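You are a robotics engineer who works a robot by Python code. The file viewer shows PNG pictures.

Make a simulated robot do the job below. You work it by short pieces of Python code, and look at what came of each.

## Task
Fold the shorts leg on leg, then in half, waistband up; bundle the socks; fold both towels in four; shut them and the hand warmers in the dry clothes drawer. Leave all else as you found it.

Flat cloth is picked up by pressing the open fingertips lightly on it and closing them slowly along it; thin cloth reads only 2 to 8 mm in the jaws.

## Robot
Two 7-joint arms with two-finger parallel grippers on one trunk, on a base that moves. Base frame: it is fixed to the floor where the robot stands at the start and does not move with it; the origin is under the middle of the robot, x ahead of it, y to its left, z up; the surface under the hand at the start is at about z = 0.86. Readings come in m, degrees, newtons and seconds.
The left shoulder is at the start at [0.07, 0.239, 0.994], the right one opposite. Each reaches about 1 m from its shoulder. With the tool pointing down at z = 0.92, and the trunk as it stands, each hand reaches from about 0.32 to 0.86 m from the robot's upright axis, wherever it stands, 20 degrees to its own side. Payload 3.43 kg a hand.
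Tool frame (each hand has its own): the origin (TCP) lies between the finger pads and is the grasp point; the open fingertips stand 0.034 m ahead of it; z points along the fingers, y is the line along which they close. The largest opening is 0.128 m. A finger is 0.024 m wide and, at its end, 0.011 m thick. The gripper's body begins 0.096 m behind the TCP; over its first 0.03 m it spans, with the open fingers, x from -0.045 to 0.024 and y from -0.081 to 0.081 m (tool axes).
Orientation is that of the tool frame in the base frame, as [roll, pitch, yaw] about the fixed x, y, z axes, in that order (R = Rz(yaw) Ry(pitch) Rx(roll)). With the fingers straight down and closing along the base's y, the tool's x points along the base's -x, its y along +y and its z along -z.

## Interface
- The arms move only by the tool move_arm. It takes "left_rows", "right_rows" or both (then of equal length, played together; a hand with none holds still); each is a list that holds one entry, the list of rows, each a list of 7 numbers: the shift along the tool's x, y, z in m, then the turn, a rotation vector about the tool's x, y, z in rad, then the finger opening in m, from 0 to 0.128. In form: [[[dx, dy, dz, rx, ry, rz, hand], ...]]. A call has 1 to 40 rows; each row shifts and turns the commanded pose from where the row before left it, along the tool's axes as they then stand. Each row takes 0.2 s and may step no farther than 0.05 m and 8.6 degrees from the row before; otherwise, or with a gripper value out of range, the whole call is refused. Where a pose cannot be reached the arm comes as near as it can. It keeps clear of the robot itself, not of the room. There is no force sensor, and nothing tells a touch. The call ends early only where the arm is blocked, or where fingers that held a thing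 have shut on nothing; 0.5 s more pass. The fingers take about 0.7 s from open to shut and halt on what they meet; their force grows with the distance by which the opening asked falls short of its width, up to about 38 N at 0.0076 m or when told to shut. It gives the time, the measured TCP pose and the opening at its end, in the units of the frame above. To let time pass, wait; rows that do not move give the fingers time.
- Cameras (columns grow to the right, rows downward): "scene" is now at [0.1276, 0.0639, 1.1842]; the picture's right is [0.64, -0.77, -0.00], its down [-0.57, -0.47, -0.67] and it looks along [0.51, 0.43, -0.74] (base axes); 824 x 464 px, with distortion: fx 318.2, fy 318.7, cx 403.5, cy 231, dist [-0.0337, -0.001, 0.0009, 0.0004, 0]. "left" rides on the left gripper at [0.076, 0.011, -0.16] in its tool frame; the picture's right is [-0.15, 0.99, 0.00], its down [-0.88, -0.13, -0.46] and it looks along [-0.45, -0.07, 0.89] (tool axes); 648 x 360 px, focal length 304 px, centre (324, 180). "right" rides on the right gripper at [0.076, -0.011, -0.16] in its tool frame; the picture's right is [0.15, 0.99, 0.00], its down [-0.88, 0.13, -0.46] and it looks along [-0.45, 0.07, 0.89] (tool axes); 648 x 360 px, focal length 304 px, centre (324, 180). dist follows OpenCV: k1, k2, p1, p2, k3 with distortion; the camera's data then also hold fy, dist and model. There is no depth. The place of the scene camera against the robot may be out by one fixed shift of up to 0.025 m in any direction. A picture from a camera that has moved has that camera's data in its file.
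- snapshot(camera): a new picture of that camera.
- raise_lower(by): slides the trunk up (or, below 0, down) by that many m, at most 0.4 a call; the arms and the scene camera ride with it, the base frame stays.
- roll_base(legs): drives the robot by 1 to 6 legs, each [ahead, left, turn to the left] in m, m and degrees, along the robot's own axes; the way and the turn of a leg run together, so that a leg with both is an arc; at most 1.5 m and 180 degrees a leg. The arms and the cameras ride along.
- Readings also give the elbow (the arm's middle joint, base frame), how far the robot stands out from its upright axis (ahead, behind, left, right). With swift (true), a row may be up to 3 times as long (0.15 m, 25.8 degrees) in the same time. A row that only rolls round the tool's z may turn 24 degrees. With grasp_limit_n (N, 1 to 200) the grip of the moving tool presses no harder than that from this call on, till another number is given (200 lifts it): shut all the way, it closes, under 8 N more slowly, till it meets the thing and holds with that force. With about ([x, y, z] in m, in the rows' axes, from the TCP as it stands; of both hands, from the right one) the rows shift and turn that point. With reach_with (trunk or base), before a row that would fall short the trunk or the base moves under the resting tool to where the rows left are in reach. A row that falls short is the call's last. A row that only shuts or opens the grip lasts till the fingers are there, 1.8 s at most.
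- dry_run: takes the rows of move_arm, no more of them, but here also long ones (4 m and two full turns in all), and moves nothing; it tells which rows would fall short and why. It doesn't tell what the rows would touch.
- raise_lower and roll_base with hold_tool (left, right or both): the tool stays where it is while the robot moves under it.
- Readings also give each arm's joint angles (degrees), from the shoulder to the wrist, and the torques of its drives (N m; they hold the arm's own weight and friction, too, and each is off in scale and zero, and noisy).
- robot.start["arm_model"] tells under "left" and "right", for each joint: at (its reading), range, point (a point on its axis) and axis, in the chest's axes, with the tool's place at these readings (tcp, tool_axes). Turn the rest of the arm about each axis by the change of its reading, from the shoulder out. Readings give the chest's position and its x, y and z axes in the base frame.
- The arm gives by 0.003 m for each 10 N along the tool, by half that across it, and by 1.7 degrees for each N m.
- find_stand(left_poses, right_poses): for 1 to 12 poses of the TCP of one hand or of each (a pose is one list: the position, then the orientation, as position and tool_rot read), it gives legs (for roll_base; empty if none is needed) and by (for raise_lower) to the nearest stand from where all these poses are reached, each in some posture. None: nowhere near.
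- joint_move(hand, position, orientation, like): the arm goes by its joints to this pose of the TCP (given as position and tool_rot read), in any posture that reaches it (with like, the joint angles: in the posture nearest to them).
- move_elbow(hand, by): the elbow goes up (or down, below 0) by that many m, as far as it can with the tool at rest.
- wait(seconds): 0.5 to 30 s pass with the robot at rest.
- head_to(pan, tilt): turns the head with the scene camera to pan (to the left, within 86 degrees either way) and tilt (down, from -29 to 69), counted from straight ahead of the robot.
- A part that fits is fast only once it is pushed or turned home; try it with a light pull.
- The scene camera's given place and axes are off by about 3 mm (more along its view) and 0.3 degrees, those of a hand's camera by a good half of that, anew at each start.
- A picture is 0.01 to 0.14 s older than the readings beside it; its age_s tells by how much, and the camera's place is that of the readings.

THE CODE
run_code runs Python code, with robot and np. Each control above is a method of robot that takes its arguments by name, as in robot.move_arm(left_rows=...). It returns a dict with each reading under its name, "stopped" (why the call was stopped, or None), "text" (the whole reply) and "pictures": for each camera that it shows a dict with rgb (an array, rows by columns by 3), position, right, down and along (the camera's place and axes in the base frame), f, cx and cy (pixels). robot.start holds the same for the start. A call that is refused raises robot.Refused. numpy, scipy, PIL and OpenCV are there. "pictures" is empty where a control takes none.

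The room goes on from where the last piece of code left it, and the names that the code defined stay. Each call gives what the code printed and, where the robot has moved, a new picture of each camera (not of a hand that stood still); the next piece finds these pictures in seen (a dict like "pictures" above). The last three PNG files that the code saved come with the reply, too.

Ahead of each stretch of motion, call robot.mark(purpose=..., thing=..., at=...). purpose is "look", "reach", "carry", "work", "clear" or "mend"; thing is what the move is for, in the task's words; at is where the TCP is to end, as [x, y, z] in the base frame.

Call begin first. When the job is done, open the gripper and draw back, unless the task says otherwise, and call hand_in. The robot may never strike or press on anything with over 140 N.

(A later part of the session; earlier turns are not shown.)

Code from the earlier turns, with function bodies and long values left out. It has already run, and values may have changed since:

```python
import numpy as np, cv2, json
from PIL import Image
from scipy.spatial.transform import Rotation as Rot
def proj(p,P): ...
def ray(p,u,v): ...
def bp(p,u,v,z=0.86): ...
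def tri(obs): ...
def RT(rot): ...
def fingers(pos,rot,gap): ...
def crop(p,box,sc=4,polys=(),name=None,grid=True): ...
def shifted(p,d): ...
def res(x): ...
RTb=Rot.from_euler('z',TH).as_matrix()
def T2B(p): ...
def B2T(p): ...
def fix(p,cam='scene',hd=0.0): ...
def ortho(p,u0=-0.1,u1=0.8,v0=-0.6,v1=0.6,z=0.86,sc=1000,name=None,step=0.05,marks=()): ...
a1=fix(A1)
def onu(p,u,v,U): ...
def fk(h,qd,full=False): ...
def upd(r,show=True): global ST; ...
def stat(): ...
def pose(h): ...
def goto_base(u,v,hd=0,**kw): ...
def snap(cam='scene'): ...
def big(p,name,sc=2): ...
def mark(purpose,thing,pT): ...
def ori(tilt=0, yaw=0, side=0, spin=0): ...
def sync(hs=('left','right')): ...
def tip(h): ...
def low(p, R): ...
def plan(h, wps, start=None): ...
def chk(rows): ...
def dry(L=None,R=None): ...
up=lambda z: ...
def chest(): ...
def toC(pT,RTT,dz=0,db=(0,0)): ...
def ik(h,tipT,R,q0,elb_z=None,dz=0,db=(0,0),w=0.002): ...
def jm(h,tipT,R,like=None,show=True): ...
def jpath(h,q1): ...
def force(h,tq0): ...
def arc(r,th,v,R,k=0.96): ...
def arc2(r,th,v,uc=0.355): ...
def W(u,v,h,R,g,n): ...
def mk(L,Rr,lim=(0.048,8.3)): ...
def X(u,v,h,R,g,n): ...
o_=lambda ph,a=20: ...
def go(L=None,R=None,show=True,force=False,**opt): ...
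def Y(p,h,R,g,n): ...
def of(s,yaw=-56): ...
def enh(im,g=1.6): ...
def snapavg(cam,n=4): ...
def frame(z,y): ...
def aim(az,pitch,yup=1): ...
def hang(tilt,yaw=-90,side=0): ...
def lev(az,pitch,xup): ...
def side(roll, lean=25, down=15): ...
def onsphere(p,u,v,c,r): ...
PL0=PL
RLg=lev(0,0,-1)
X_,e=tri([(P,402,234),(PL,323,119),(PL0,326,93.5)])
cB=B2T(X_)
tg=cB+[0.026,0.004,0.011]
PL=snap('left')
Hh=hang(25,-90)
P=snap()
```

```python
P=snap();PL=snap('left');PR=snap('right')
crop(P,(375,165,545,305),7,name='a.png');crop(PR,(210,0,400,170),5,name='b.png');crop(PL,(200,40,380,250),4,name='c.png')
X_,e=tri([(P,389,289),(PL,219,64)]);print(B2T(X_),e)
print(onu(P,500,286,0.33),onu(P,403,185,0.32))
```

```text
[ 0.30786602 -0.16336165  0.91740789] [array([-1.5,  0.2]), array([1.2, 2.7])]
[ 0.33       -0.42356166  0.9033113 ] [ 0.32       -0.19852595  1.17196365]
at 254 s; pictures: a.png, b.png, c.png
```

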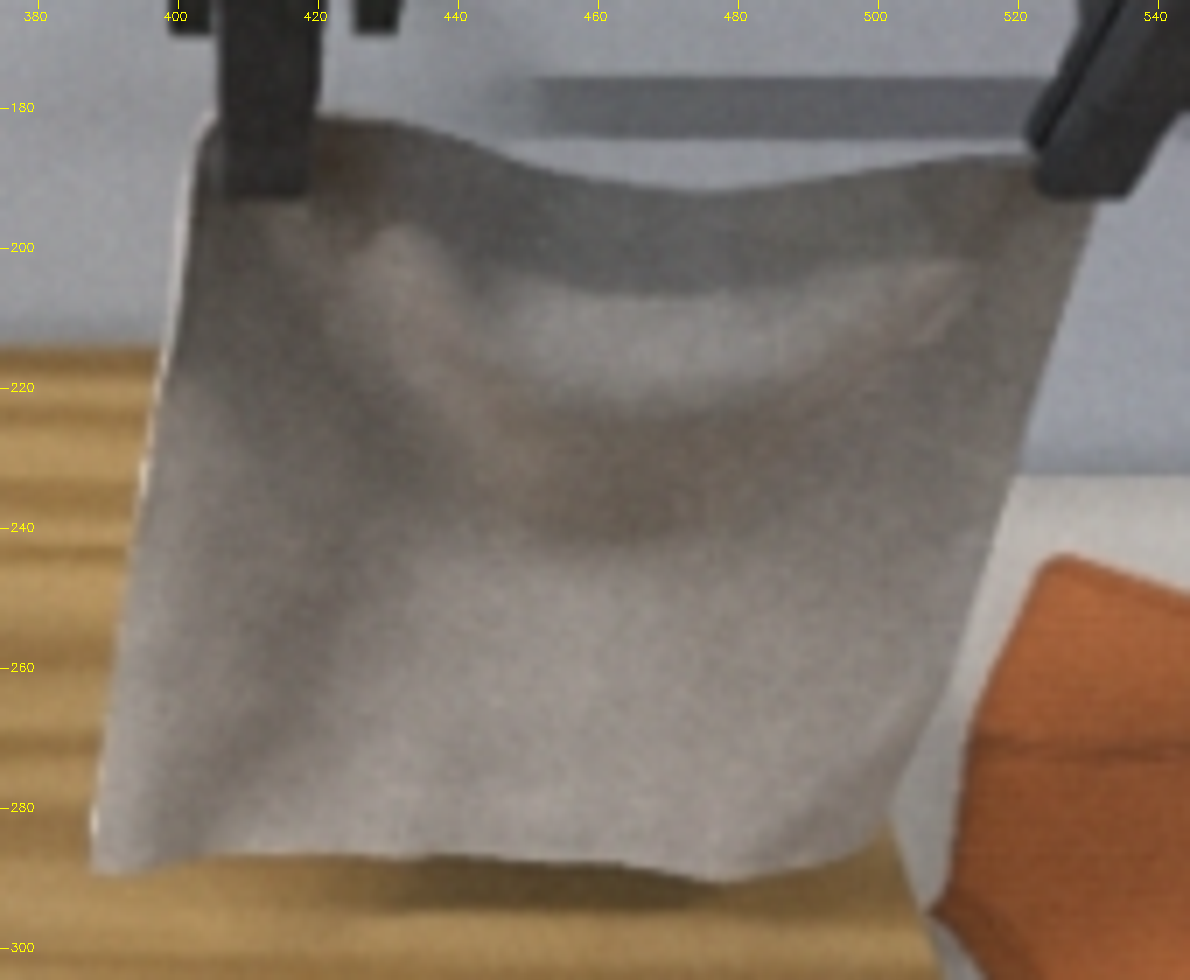

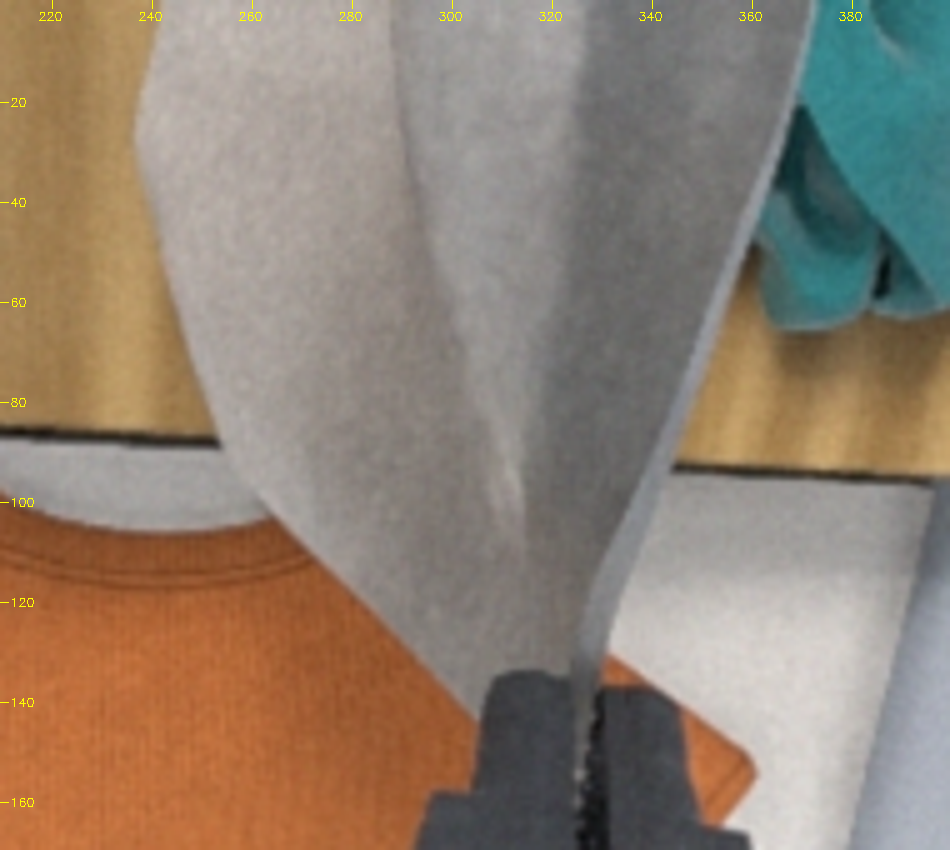

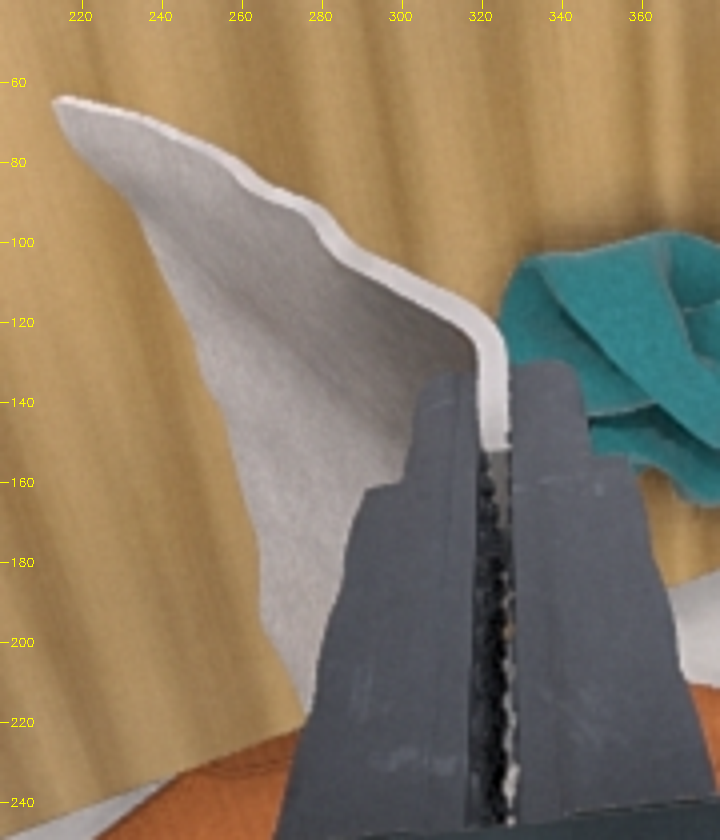

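```python
vl,vr=-0.238,-0.470
def both(seq,g=0): return dict(L=[X(u,vl,h,hang(t,-90),g,n) for u,h,t,n in seq],R=[X(u,vr,h,hang(t,-90),g,n) for u,h,t,n in seq])
mark('work','white towel',[0.15,vr,1.02])
go(**both([(0.35,0.275,20,5),(0.29,0.235,15,4),(0.22,0.18,10,4),(0.155,0.125,0,5)]))
upd(robot.head_to(pan=-10,tilt=52),False)
P=snap();ortho(P,0.0,0.45,-0.55,-0.1,sc=2200,name='o.png');
```

```text
t 258.7 base [-0.345 -0.195] hd -0.3 chest z 1.2448 head [0.1, 36.1]
  left tcp [ 0.1559 -0.2395  1.0194] tip [ 0.1559 -0.2395  0.9854] z [-0.  0. -1.] y [ 1.  0. -0.] gap 0.003 elb [0.12 0.05 1.43] q [117, 5, -120, 108, 111, -58, 0]
  right tcp [ 0.1554 -0.4693  1.02  ] tip [ 0.1553 -0.4693  0.986 ] z [-0. -0. -1.] y [ 1.  0. -0.] gap 0.0023 elb [-0.01 -0.77  1.25] q [92, 56, -90, 124, -88, 91, -22]
  err left [ 0.9 -1.5  0.4] 0.1 tq [32.6, 2.0, 5.6, -2.5, 0.2, -0.2, -0.2]
  err right [0.4 0.7 1. ] 0.2 tq [25.1, -1.7, 7.4, -0.9, 0.4, 0.0, 0.2]
at 260 s; pictures: scene, right, left, o.png
```

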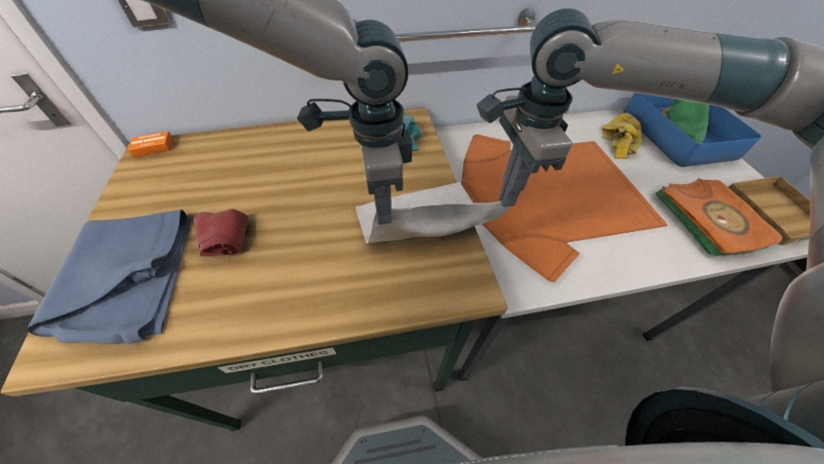

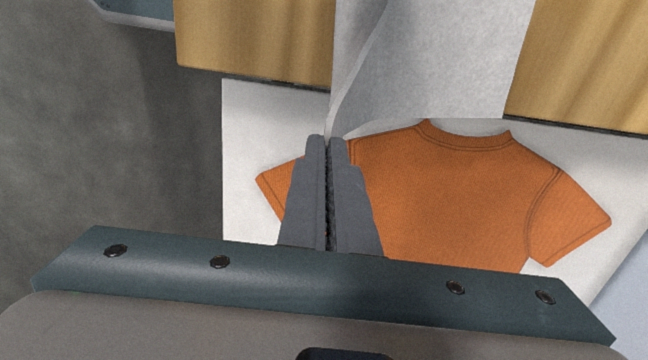

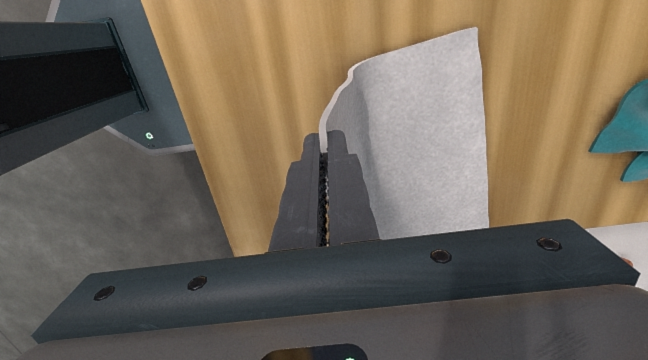

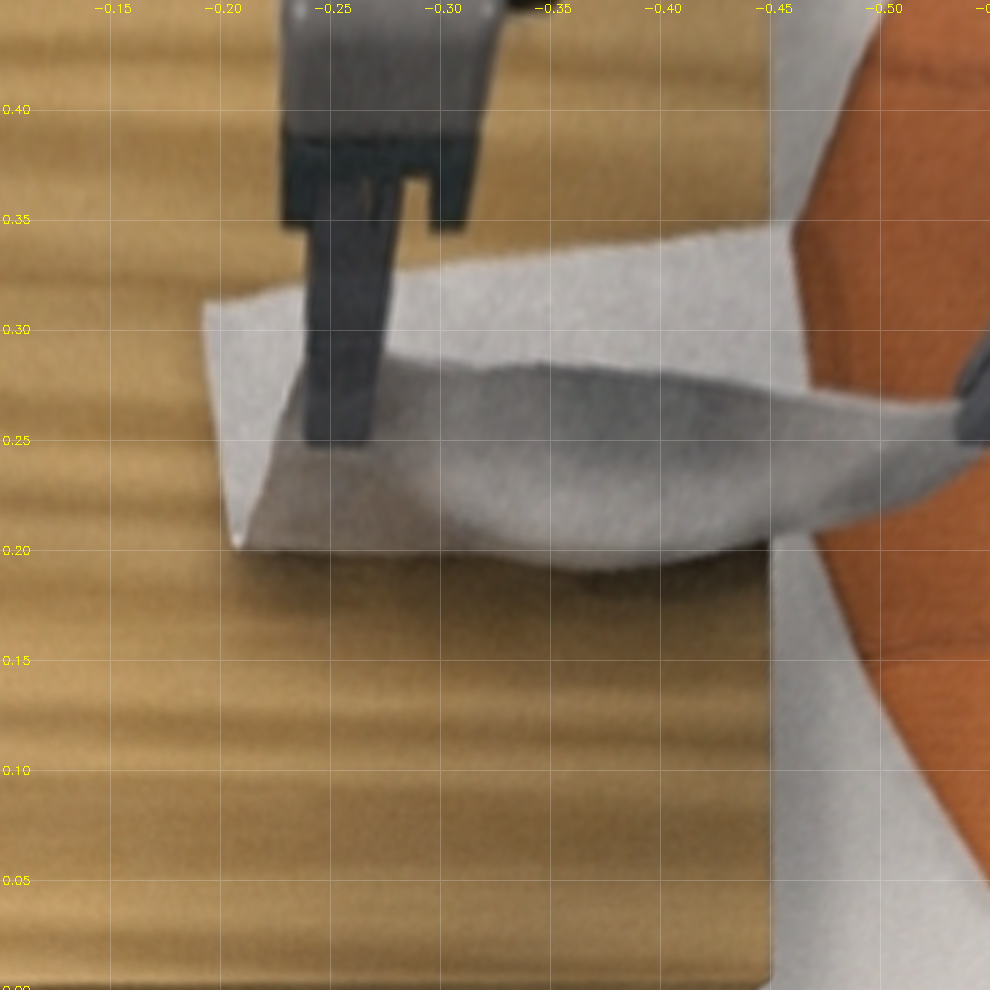

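```python
PL=snap('left');PR=snap('right');print(B2T(bp(PL,477,27,0.863)),B2T(bp(PR,505,118,0.863)))
mark('work','white towel',[0.35,-0.449,0.91])
upd(robot.roll_base(legs=[[0.07,0,0]],hold_tool='both'));sync()
def hy(t,yaw): return Rot.from_euler('z',yaw,degrees=True).as_matrix()@hang(t,-90)
for T in(-42,-36,-30,-24,-18):
    L=[X(0.20,-0.228,0.113,hy(T*0.3,4),0,4),X(0.253,-0.22,0.072,hy(T*0.7,7),0,4),X(0.292,-0.216,0.024,hy(T,7.7),0,4)]
    R=[X(0.23,-0.459,0.113,hy(T*0.3,4),0,4),X(0.288,-0.451,0.072,hy(T*0.7,7),0,4),X(0.328,-0.446,0.024,hy(T,7.7),0,4)]
    r=dry(L=L,R=R)
    if 'short' not in r['text']: break
print(T);go(L=L,R=R)
P=snap();ortho(P,0.0,0.45,-0.55,-0.1,sc=2200,name='o.png');
```

```text
[ 0.30825257 -0.18643165  0.863     ] [ 0.34480056 -0.45290594  0.863     ]
t 262.1 base [-0.274 -0.196] hd -0.3 chest z 1.244 head [-10.0, 51.9]
  left tcp [ 0.1554 -0.2402  1.0202] tip [ 0.1555 -0.2401  0.9862] z [ 0.  0. -1.] y [ 1. -0.  0.] gap 0.003 elb [0.18 0.04 1.45] q [121, 3, -120, 119, 108, -54, 12]
  right tcp [ 0.1548 -0.4697  1.0205] tip [ 0.1546 -0.4697  0.9865] z [-0.  0. -1.] y [ 1. -0. -0.] gap 0.0023 elb [ 0.04 -0.79  1.25] q [91, 60, -89, 136, -88, 91, -14]
{'left_rows': (12, np.float64(0.021), np.float64(4.3)), 'right_rows': (12, np.float64(0.023), np.float64(4.3))}
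every row is in reach
-42
t 265.1 base [-0.274 -0.196] hd -0.3 chest z 1.244 head [-10.0, 51.9]
  left tcp [ 0.3154 -0.2131  0.9096] tip [ 0.2929 -0.2163  0.8843] z [-0.66 -0.09 -0.74] y [ 0.74  0.1  -0.67] gap 0.003 elb [0.23 0.02 1.2 ] q [86, 0, -116, 48, 138, -95, -41]
  right tcp [ 0.3515 -0.4422  0.9095] tip [ 0.329  -0.4452  0.8842] z [-0.66 -0.09 -0.74] y [ 0.74  0.1  -0.67] gap 0.0023 elb [ 0.21 -0.55  1.2 ] q [85, 19, -111, 50, -64, 109, -69]
  err left [ 0.9 -0.1  0.3] 0.3 tq [42.4, -0.4, 3.9, -1.5, 0.5, -0.7, -0.1]
  err right [1.  0.8 0.2] 0.1 tq [40.1, -0.3, 5.1, -2.3, 0.4, 0.8, 0.1]
at 265 s; pictures: scene, right, left, o.png
```

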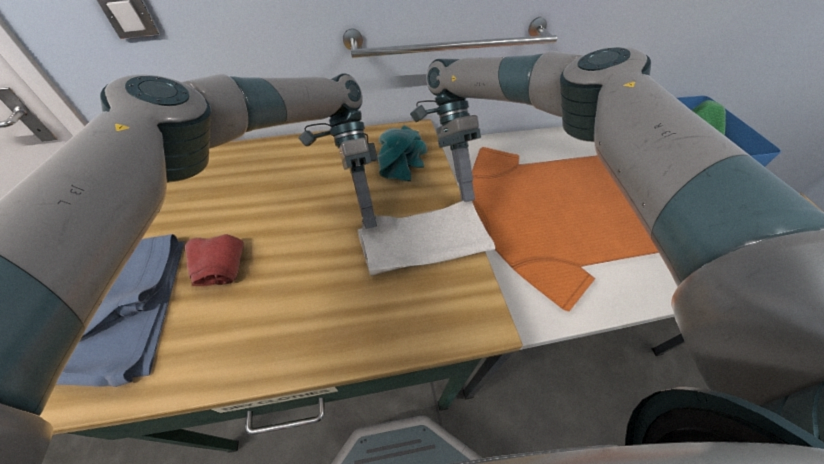

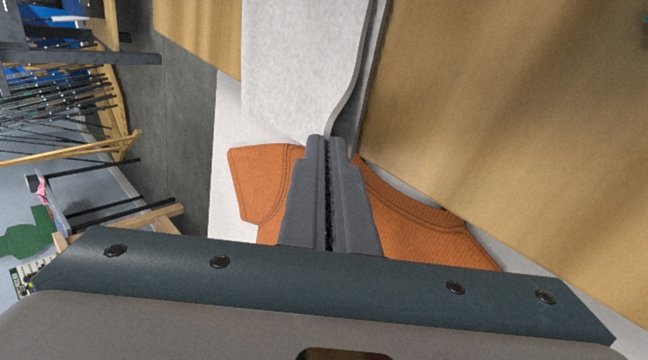

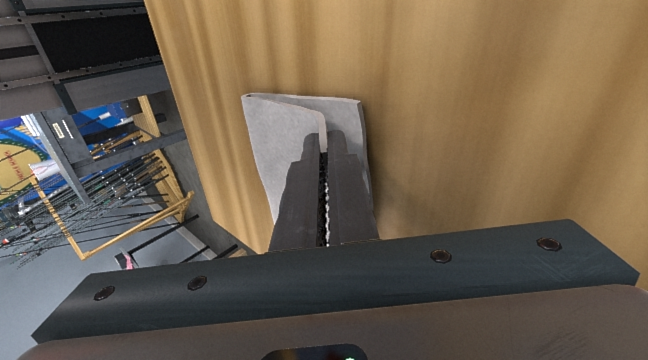

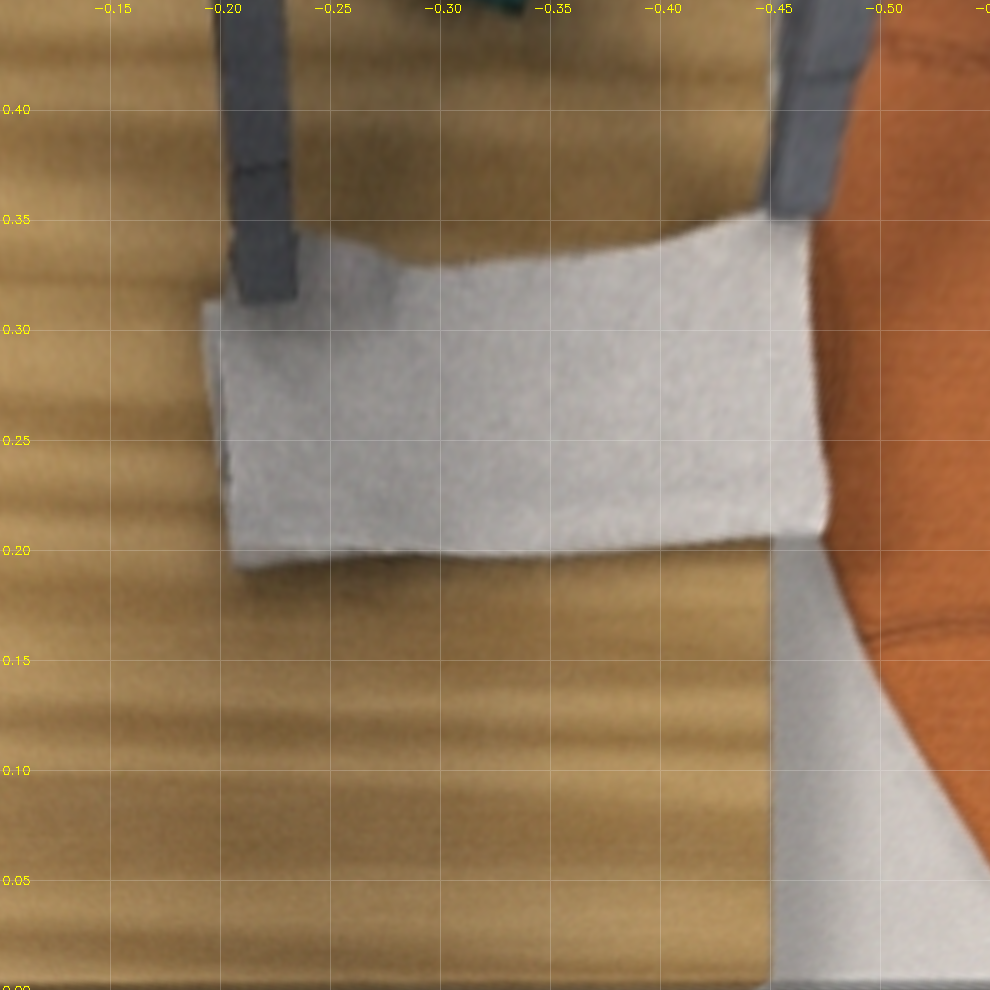

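```python
Re=hy(-42,7.7);du=np.array([np.cos(np.radians(7.7)),np.sin(np.radians(7.7))])
pl=np.array([0.289,-0.214]);pr=np.array([0.328,-0.446])
mark('clear','white towel',[0.3,-0.5,1.0])
go(L=[Y(pl,0.019,Re,0,1),Y(pl,0.02,Re,0.016,1),Y(pl+0.04*du,0.017,Re,0.016,4),Y(pl+0.045*du,0.07,hy(-25,7.7),0.03,3),X(0.28,-0.24,0.09,hy(0,7.7),0.07,4)],
   R=[Y(pr,0.019,Re,0,1),Y(pr,0.02,Re,0.016,1),Y(pr+0.035*du,0.017,Re,0.016,4),Y(pr+0.04*du,0.07,hy(-25,7.7),0.03,3),X(0.27,-0.55,0.09,ori(0,-55,20),0.05,4)])
P=snap();PR=snap('right');PL=snap('left');ortho(P,0.0,0.45,-0.55,-0.1,sc=2200,name='o.png');
print(B2T(tri([(P,567,310),(a1,808/2,577/2)])[0]))
```

```text
t 270.0 base [-0.274 -0.196] hd -0.3 chest z 1.244 head [-10.0, 51.9]
  left tcp [ 0.2801 -0.2413  0.9853] tip [ 0.2801 -0.2414  0.9513] z [-0. -0. -1.] y [ 0.99  0.13 -0.  ] gap 0.0699 elb [0.2  0.04 1.4 ] q [114, 3, -124, 98, 113, -56, -2]
  right tcp [ 0.2604 -0.5591  0.9825] tip [ 0.2698 -0.5524  0.9505] z [ 0.28  0.2  -0.94] y [0.77 0.54 0.34] gap 0.0504 elb [-0.05 -0.83  1.26] q [98, 73, -106, 123, -98, 62, -74]
  err left [ 0.1 -1.3  1.3] 0.2 tq [36.1, 1.5, 5.2, -2.5, 0.1, -0.1, -0.1]
  err right [-0.1 -2.4  0.6] 0.2 tq [20.0, -2.5, 7.1, -0.2, 0.1, -0.3, 0.2]
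[ 0.07754822 -0.61150885  0.77651158]
at 270 s; pictures: scene, right, left, o.png
```

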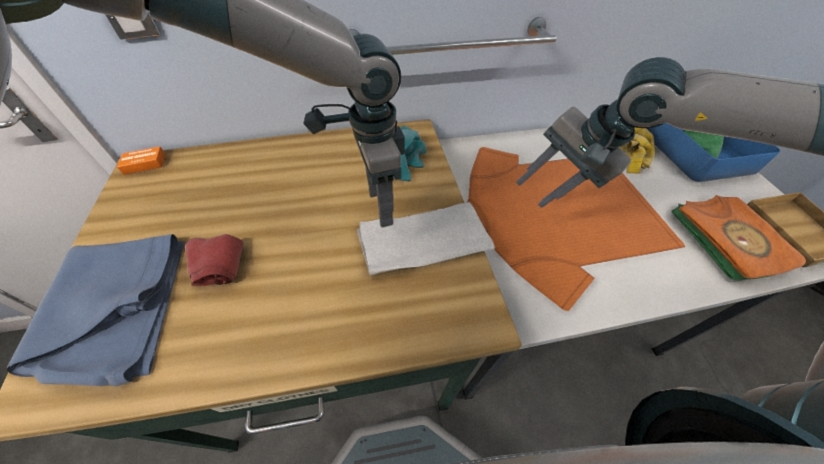

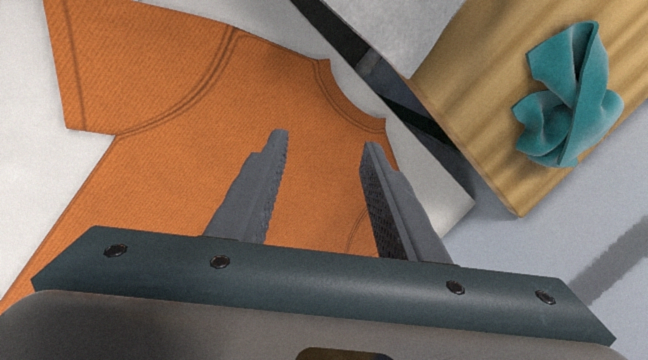

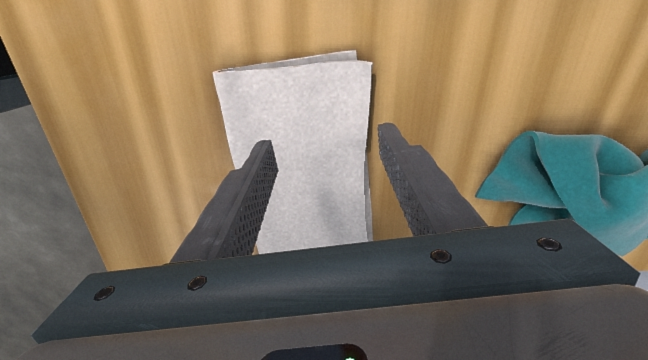

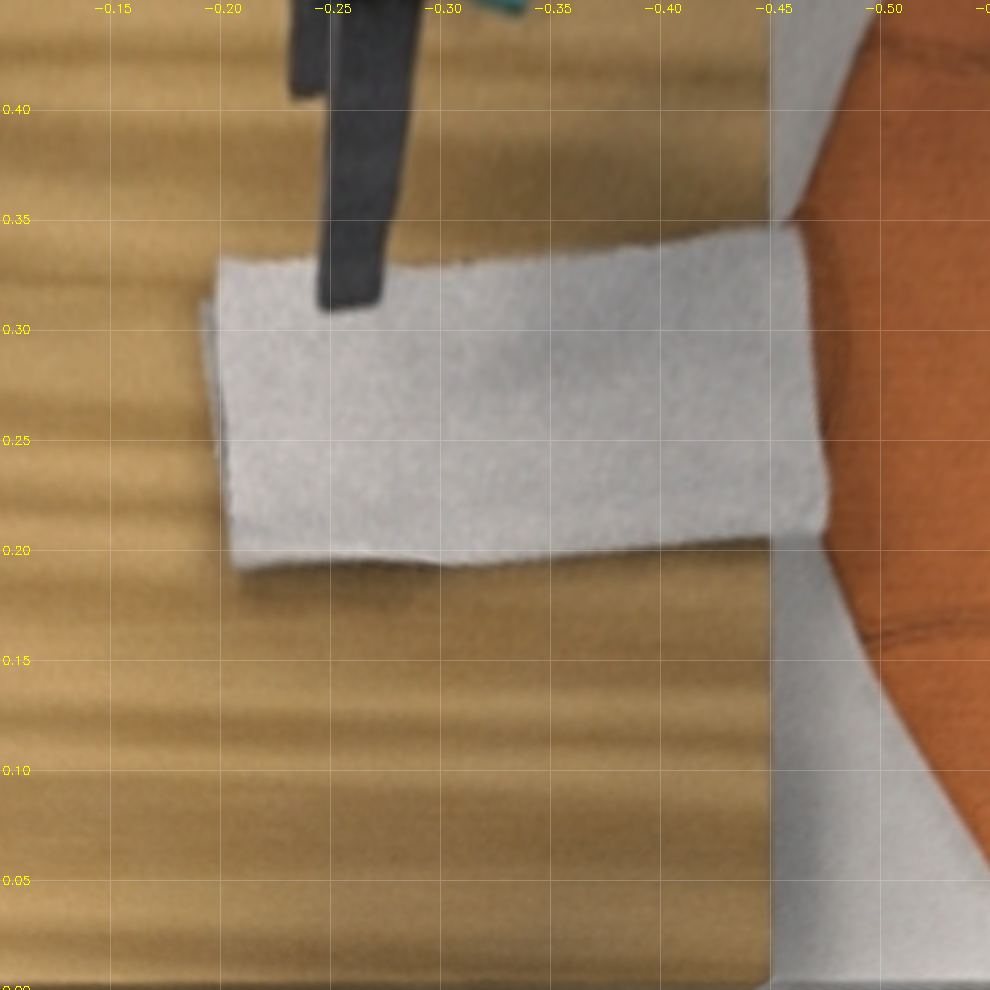

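```python
ug=0.272;os_=lambda ph,a=20:ori(a,0,ph)
mark('work','white towel',[0.265,-0.35,0.897])
go(L=[X(0.266,-0.325,0.03,hy(0,6),0.07,4),X(0.266,-0.33,0.003,hy(0,6),0.07,3),X(0.266,-0.354,0.003,hy(0,0),0.07,4),X(0.266,-0.35,0.05,hy(0,0),0.07,3),X(0.2,0.2,0.2,ori(0,-30),0.07,13)],
   R=[X(0.265,-0.56,0.07,ori(10,-25,45),0.05,7),X(ug-0.015,-0.53,0.03,os_(68),0.045,7),X(ug-0.015,-0.51,0.018,os_(72),0.045,4)])
P=snap();ortho(P,0.0,0.45,-0.55,-0.1,sc=2200,name='o.png');
```

```text
t 282.3 base [-0.274 -0.196] hd -0.3 chest z 1.2433 head [-10.0, 51.9]
  left tcp [0.2012 0.2001 1.0936] tip [0.2012 0.2    1.0596] z [ 0. -0. -1.] y [ 0.5   0.86 -0.  ] gap 0.0699 elb [-0.05  0.44  1.34] q [128, 69, -122, 122, 103, -87, 19]
  right tcp [ 0.2461 -0.5415  0.8884] tip [ 0.2576 -0.5111  0.8786] z [ 0.34  0.9  -0.29] y [-0.    0.31  0.95] gap 0.0444 elb [-0.17 -0.73  0.94] q [0, 44, 5, 96, -66, 72, -173]
  err left [ 1.2  0.1 -0.4] 0.2 tq [19.9, -8.8, 6.2, -1.7, 0.0, 0.1, -0.1]
  err right [ 0.7 -1.1  0.5] 0.2 tq [13.2, 21.1, 4.5, 4.7, 1.3, -0.3, 0.2]
at 282 s; pictures: scene, right, left, o.png
```

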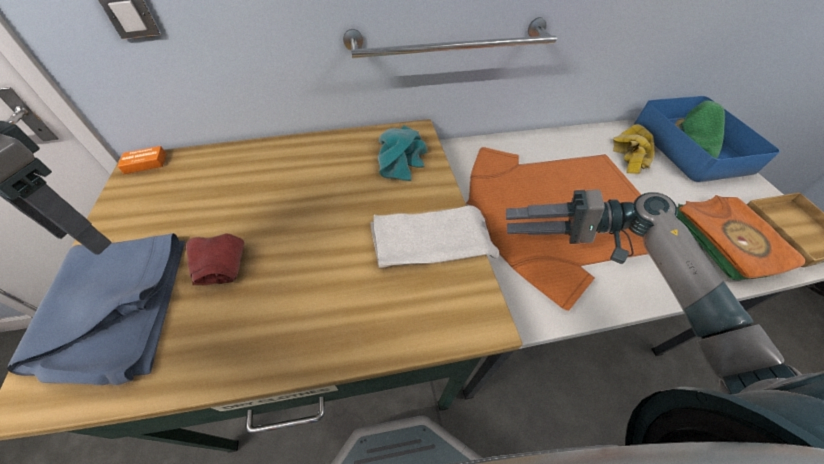

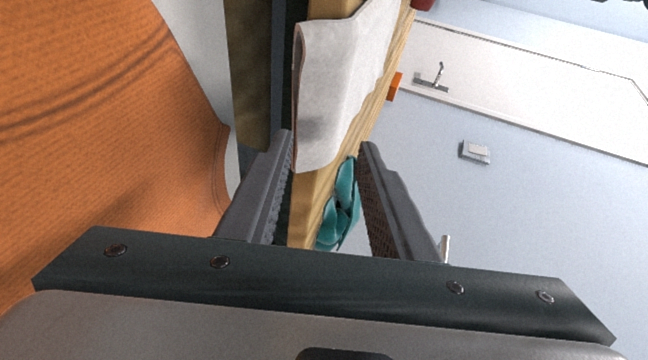

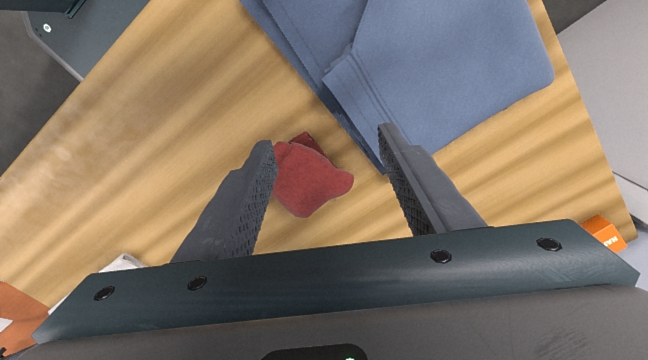

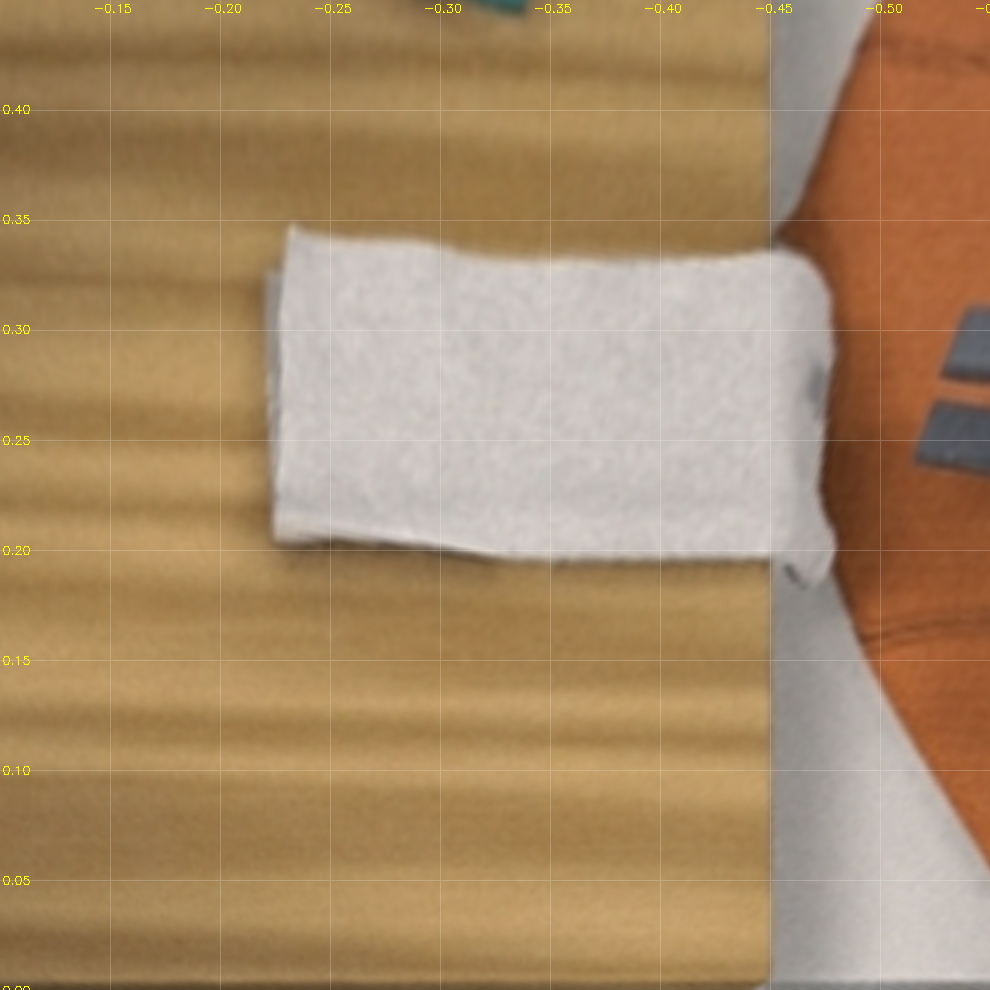

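```python
PR=snap('right');crop(PR,(240,0,420,200),5,name='a.png');crop(P,(450,190,530,270),10,name='b.png')
X_,e=tri([(P,497,256.5),(PR,296,23)]);print(B2T(X_),e)
def onv(p,u,v,V):
    d=ray(p,u,v)@RTb;o=B2T(p['position']);return o+d*(V-o[1])/d[1]
for V in(-0.475,-0.485):print(onv(PR,297,172,V),onv(PR,294,100,V))
print(B2T(tri([(PR,232,125),(P,469,201)])[0]))
```

```text
[ 0.19548398 -0.4798053   0.83915025] [array([0.1, 1.1]), array([1.5, 4. ])]
[ 0.32664507 -0.475       0.84735739] [ 0.25104857 -0.475       0.83865914]
[ 0.31569857 -0.485       0.85097399] [ 0.24410254 -0.485       0.84273604]
[ 0.34361961 -0.46724729  0.79982268]
at 282 s; pictures: a.png, b.png
```

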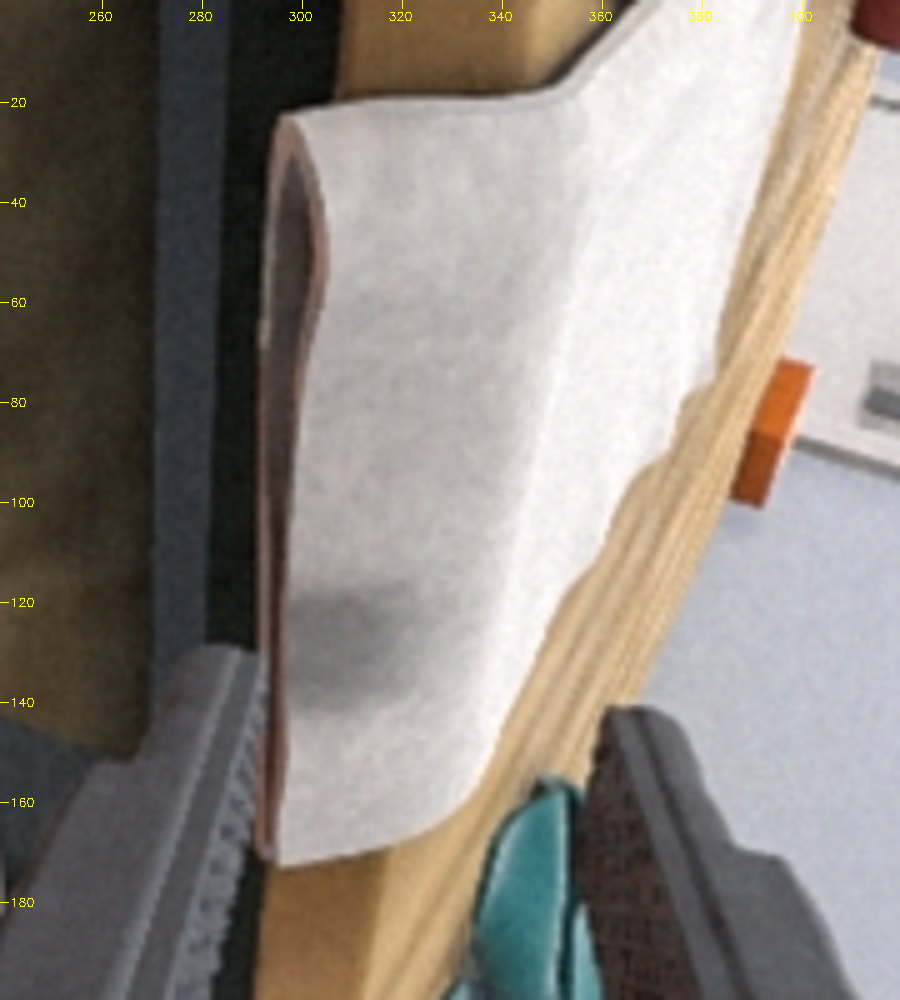

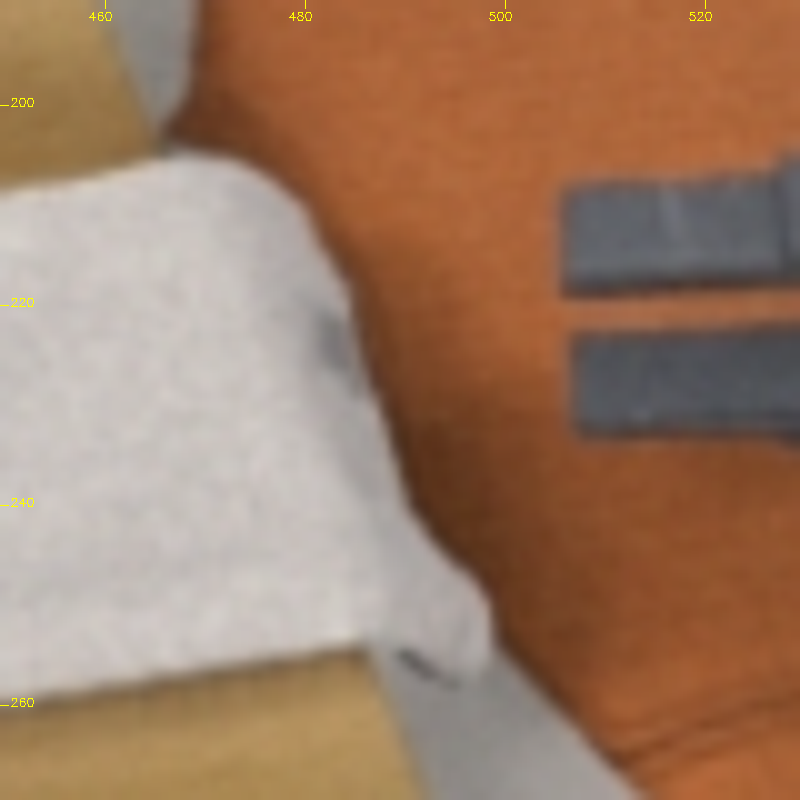

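```python
ug=0.266
RB=[X(ug-0.012,-0.497,-0.002,os_(72),0.055,3),X(ug,-0.454,-0.003,os_(72),0.055,4),X(ug,-0.460,0.002,os_(72),0.025,3),X(ug,-0.457,0.003,os_(72),0.014,1),X(ug,-0.457,0.003,os_(72),0,1)]
RC=[X(ug,-0.425,0.055,os_(48),0,4),X(ug,-0.375,0.098,os_(15),0,5),X(ug,-0.34,0.105,os_(-2),0,3)]
RD=[X(ug,-0.29,0.075,os_(-22),0,4),X(ug,-0.252,0.028,os_(-42),0,4)]
r=dry(R=RB+RC+RD)
if 'short' not in r['text']:
    mark('reach','white towel',[ug,-0.49,0.87]);go(R=RB)
    PR=snap('right');crop(PR,(240,0,420,200),5,name='a.png')
```

```text
{'right_rows': (32, np.float64(0.023), np.float64(6.6))}
every row is in reach
t 289.9 base [-0.274 -0.196] hd -0.3 chest z 1.2439 head [-10.0, 51.9]
  left tcp [0.2014 0.2003 1.0929] tip [0.2014 0.2003 1.0589] z [ 0. -0. -1.] y [ 0.5   0.86 -0.  ] gap 0.0699 elb [-0.05  0.44  1.34] q [128, 69, -122, 122, 103, -87, 19]
  right tcp [ 0.2549 -0.4882  0.8735] tip [ 0.2664 -0.4578  0.8636] z [ 0.34  0.9  -0.29] y [0.   0.31 0.95] gap 0.0076 elb [-0.16 -0.69  0.9 ] q [2, 37, 4, 99, -74, 72, -168]
  err right [ 0.6 -0.8  0.6] 0.3 tq [13.7, 17.2, 4.5, 4.4, 0.9, -0.2, 0.3]
at 290 s; pictures: scene, right, a.png
```

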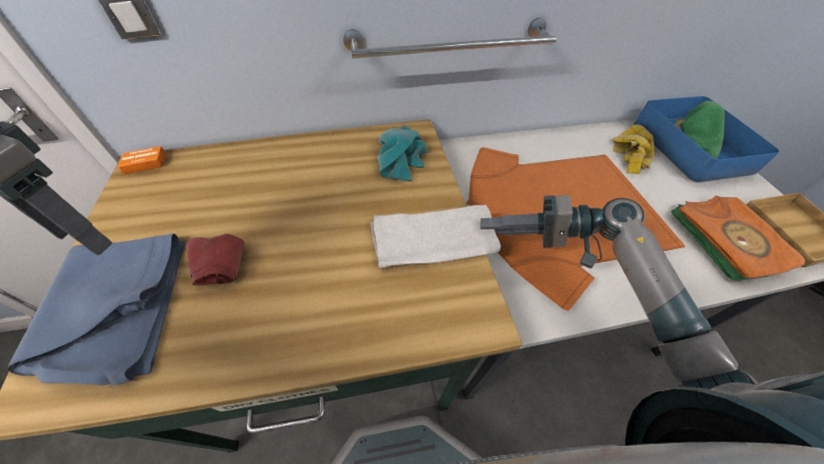

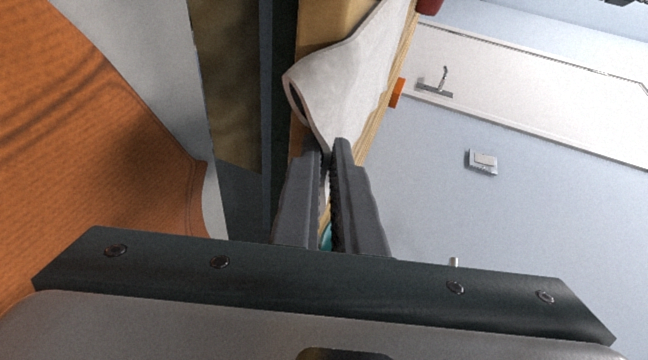

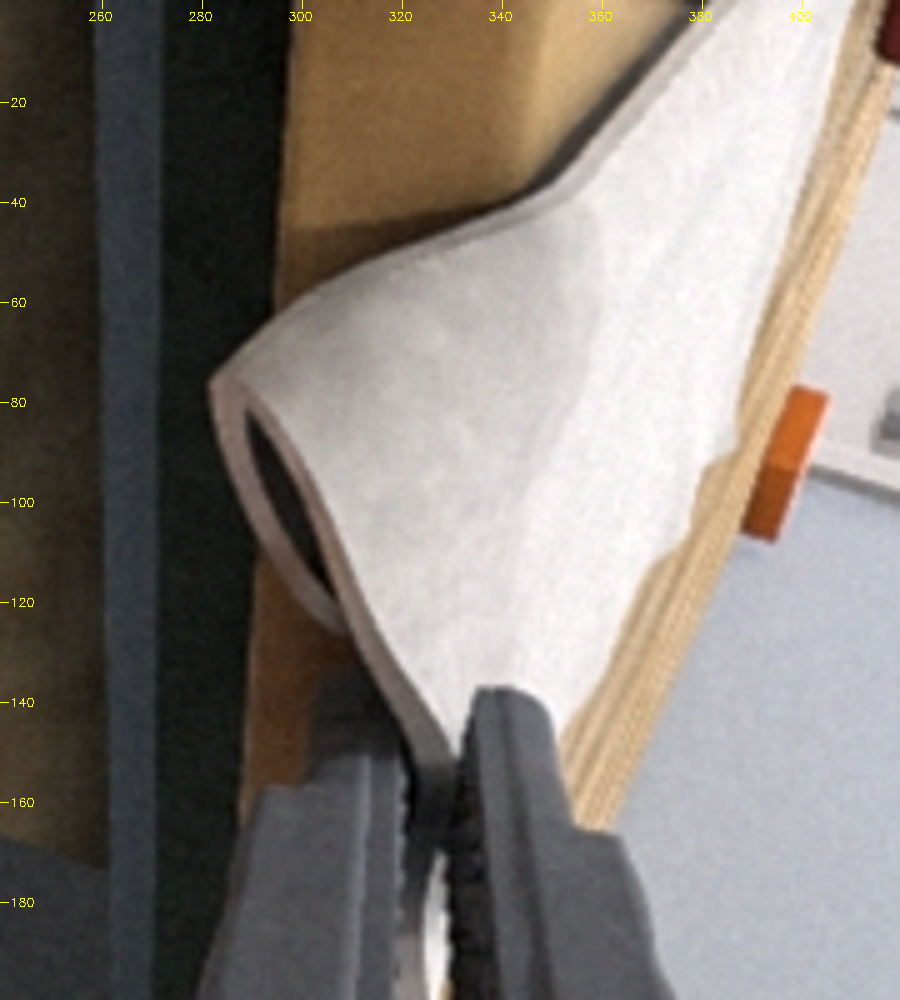

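```python
RD=[X(ug,-0.295,0.078,os_(-22),0,4),X(ug,-0.254,0.028,os_(-44),0,4)]
mark('work','white towel',[ug,-0.23,0.91]);go(R=RC+RD)
P=snap();ortho(P,0.1,0.45,-0.5,-0.1,sc=2500,name='o.png');
```

```text
t 295.2 base [-0.274 -0.196] hd -0.3 chest z 1.244 head [-10.0, 51.9]
  left tcp [0.2014 0.2012 1.0925] tip [0.2014 0.2011 1.0585] z [ 0. -0. -1.] y [ 0.5   0.86 -0.  ] gap 0.0699 elb [-0.05  0.44  1.34] q [128, 69, -122, 122, 103, -87, 20]
  right tcp [ 0.255  -0.2321  0.9109] tip [ 0.2667 -0.2542  0.8878] z [ 0.34 -0.65 -0.68] y [-0.    0.72 -0.69] gap 0.0069 elb [ 0.22 -0.39  1.21] q [87, -2, -114, 101, -108, 114, -83]
  err right [ 0.7 -0.3 -0.1] 0.2 tq [31.5, 0.2, 5.8, 0.3, -0.1, 0.8, -0.1]
at 295 s; pictures: scene, right, o.png
```

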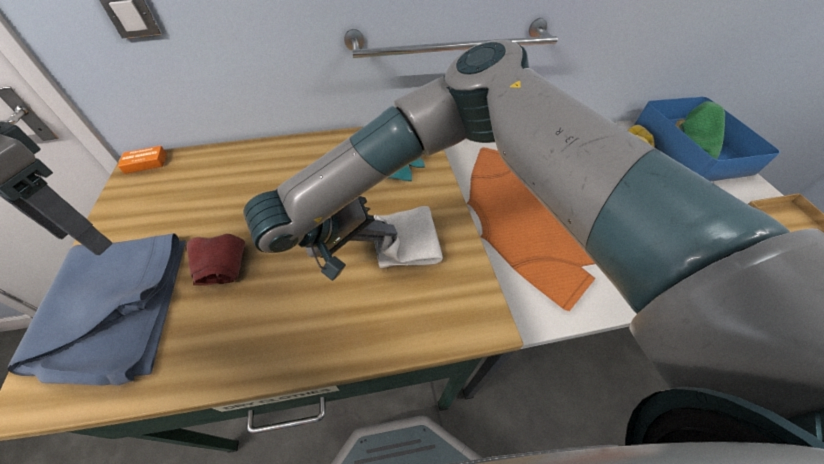

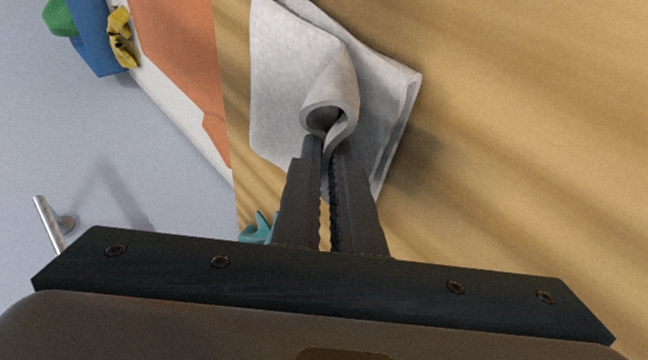

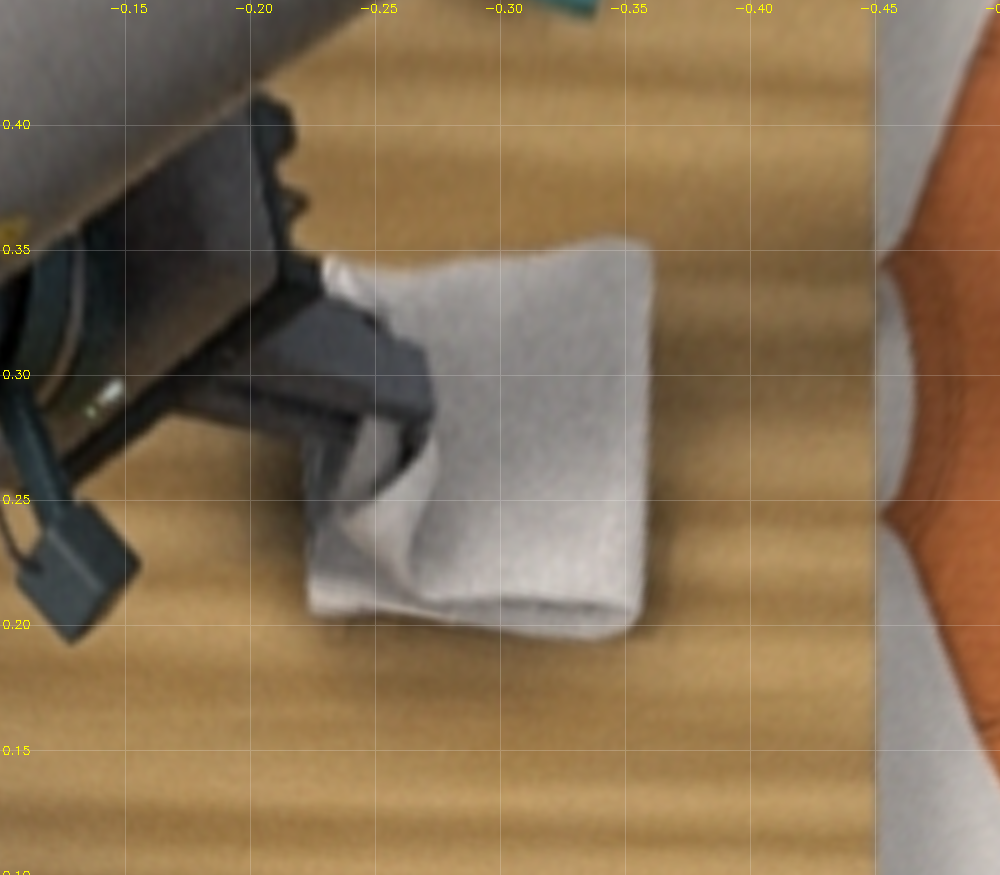

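```python
mark('clear','white towel',[ug,-0.25,1.0])
go(R=[X(ug,-0.254,0.027,os_(-42),0.018,2),X(ug,-0.225,0.027,os_(-38),0.018,3),X(ug,-0.205,0.027,os_(-32),0.018,2),X(ug,-0.205,0.075,os_(-18,12),0.03,3),X(0.27,-0.27,0.10,ori(0),0.05,4)])
P=snap();ortho(P,0.1,0.45,-0.5,-0.1,sc=2500,name='o.png');PR=snapavg('right');Image.fromarray(enh(crop(PR,(200,0,460,230),4))).save('a.png')
```

```text
t 298.5 base [-0.274 -0.196] hd -0.3 chest z 1.2447 head [-10.0, 51.9]
  left tcp [0.2014 0.2016 1.0925] tip [0.2014 0.2016 1.0585] z [ 0. -0. -1.] y [ 0.5   0.86 -0.  ] gap 0.0699 elb [-0.05  0.44  1.34] q [128, 69, -122, 122, 103, -87, 19]
  right tcp [ 0.2708 -0.2707  0.9933] tip [ 0.2708 -0.2707  0.9593] z [-0. -0. -1.] y [-0.  1. -0.] gap 0.0499 elb [ 0.19 -0.6   1.27] q [94, 27, -97, 110, -89, 84, -97]
  err right [ 0.8 -0.7 -0.7] 0.1 tq [33.4, -1.2, 7.5, -0.7, 0.2, 0.1, 0.1]
at 299 s; pictures: scene, right, o.png, a.png
```

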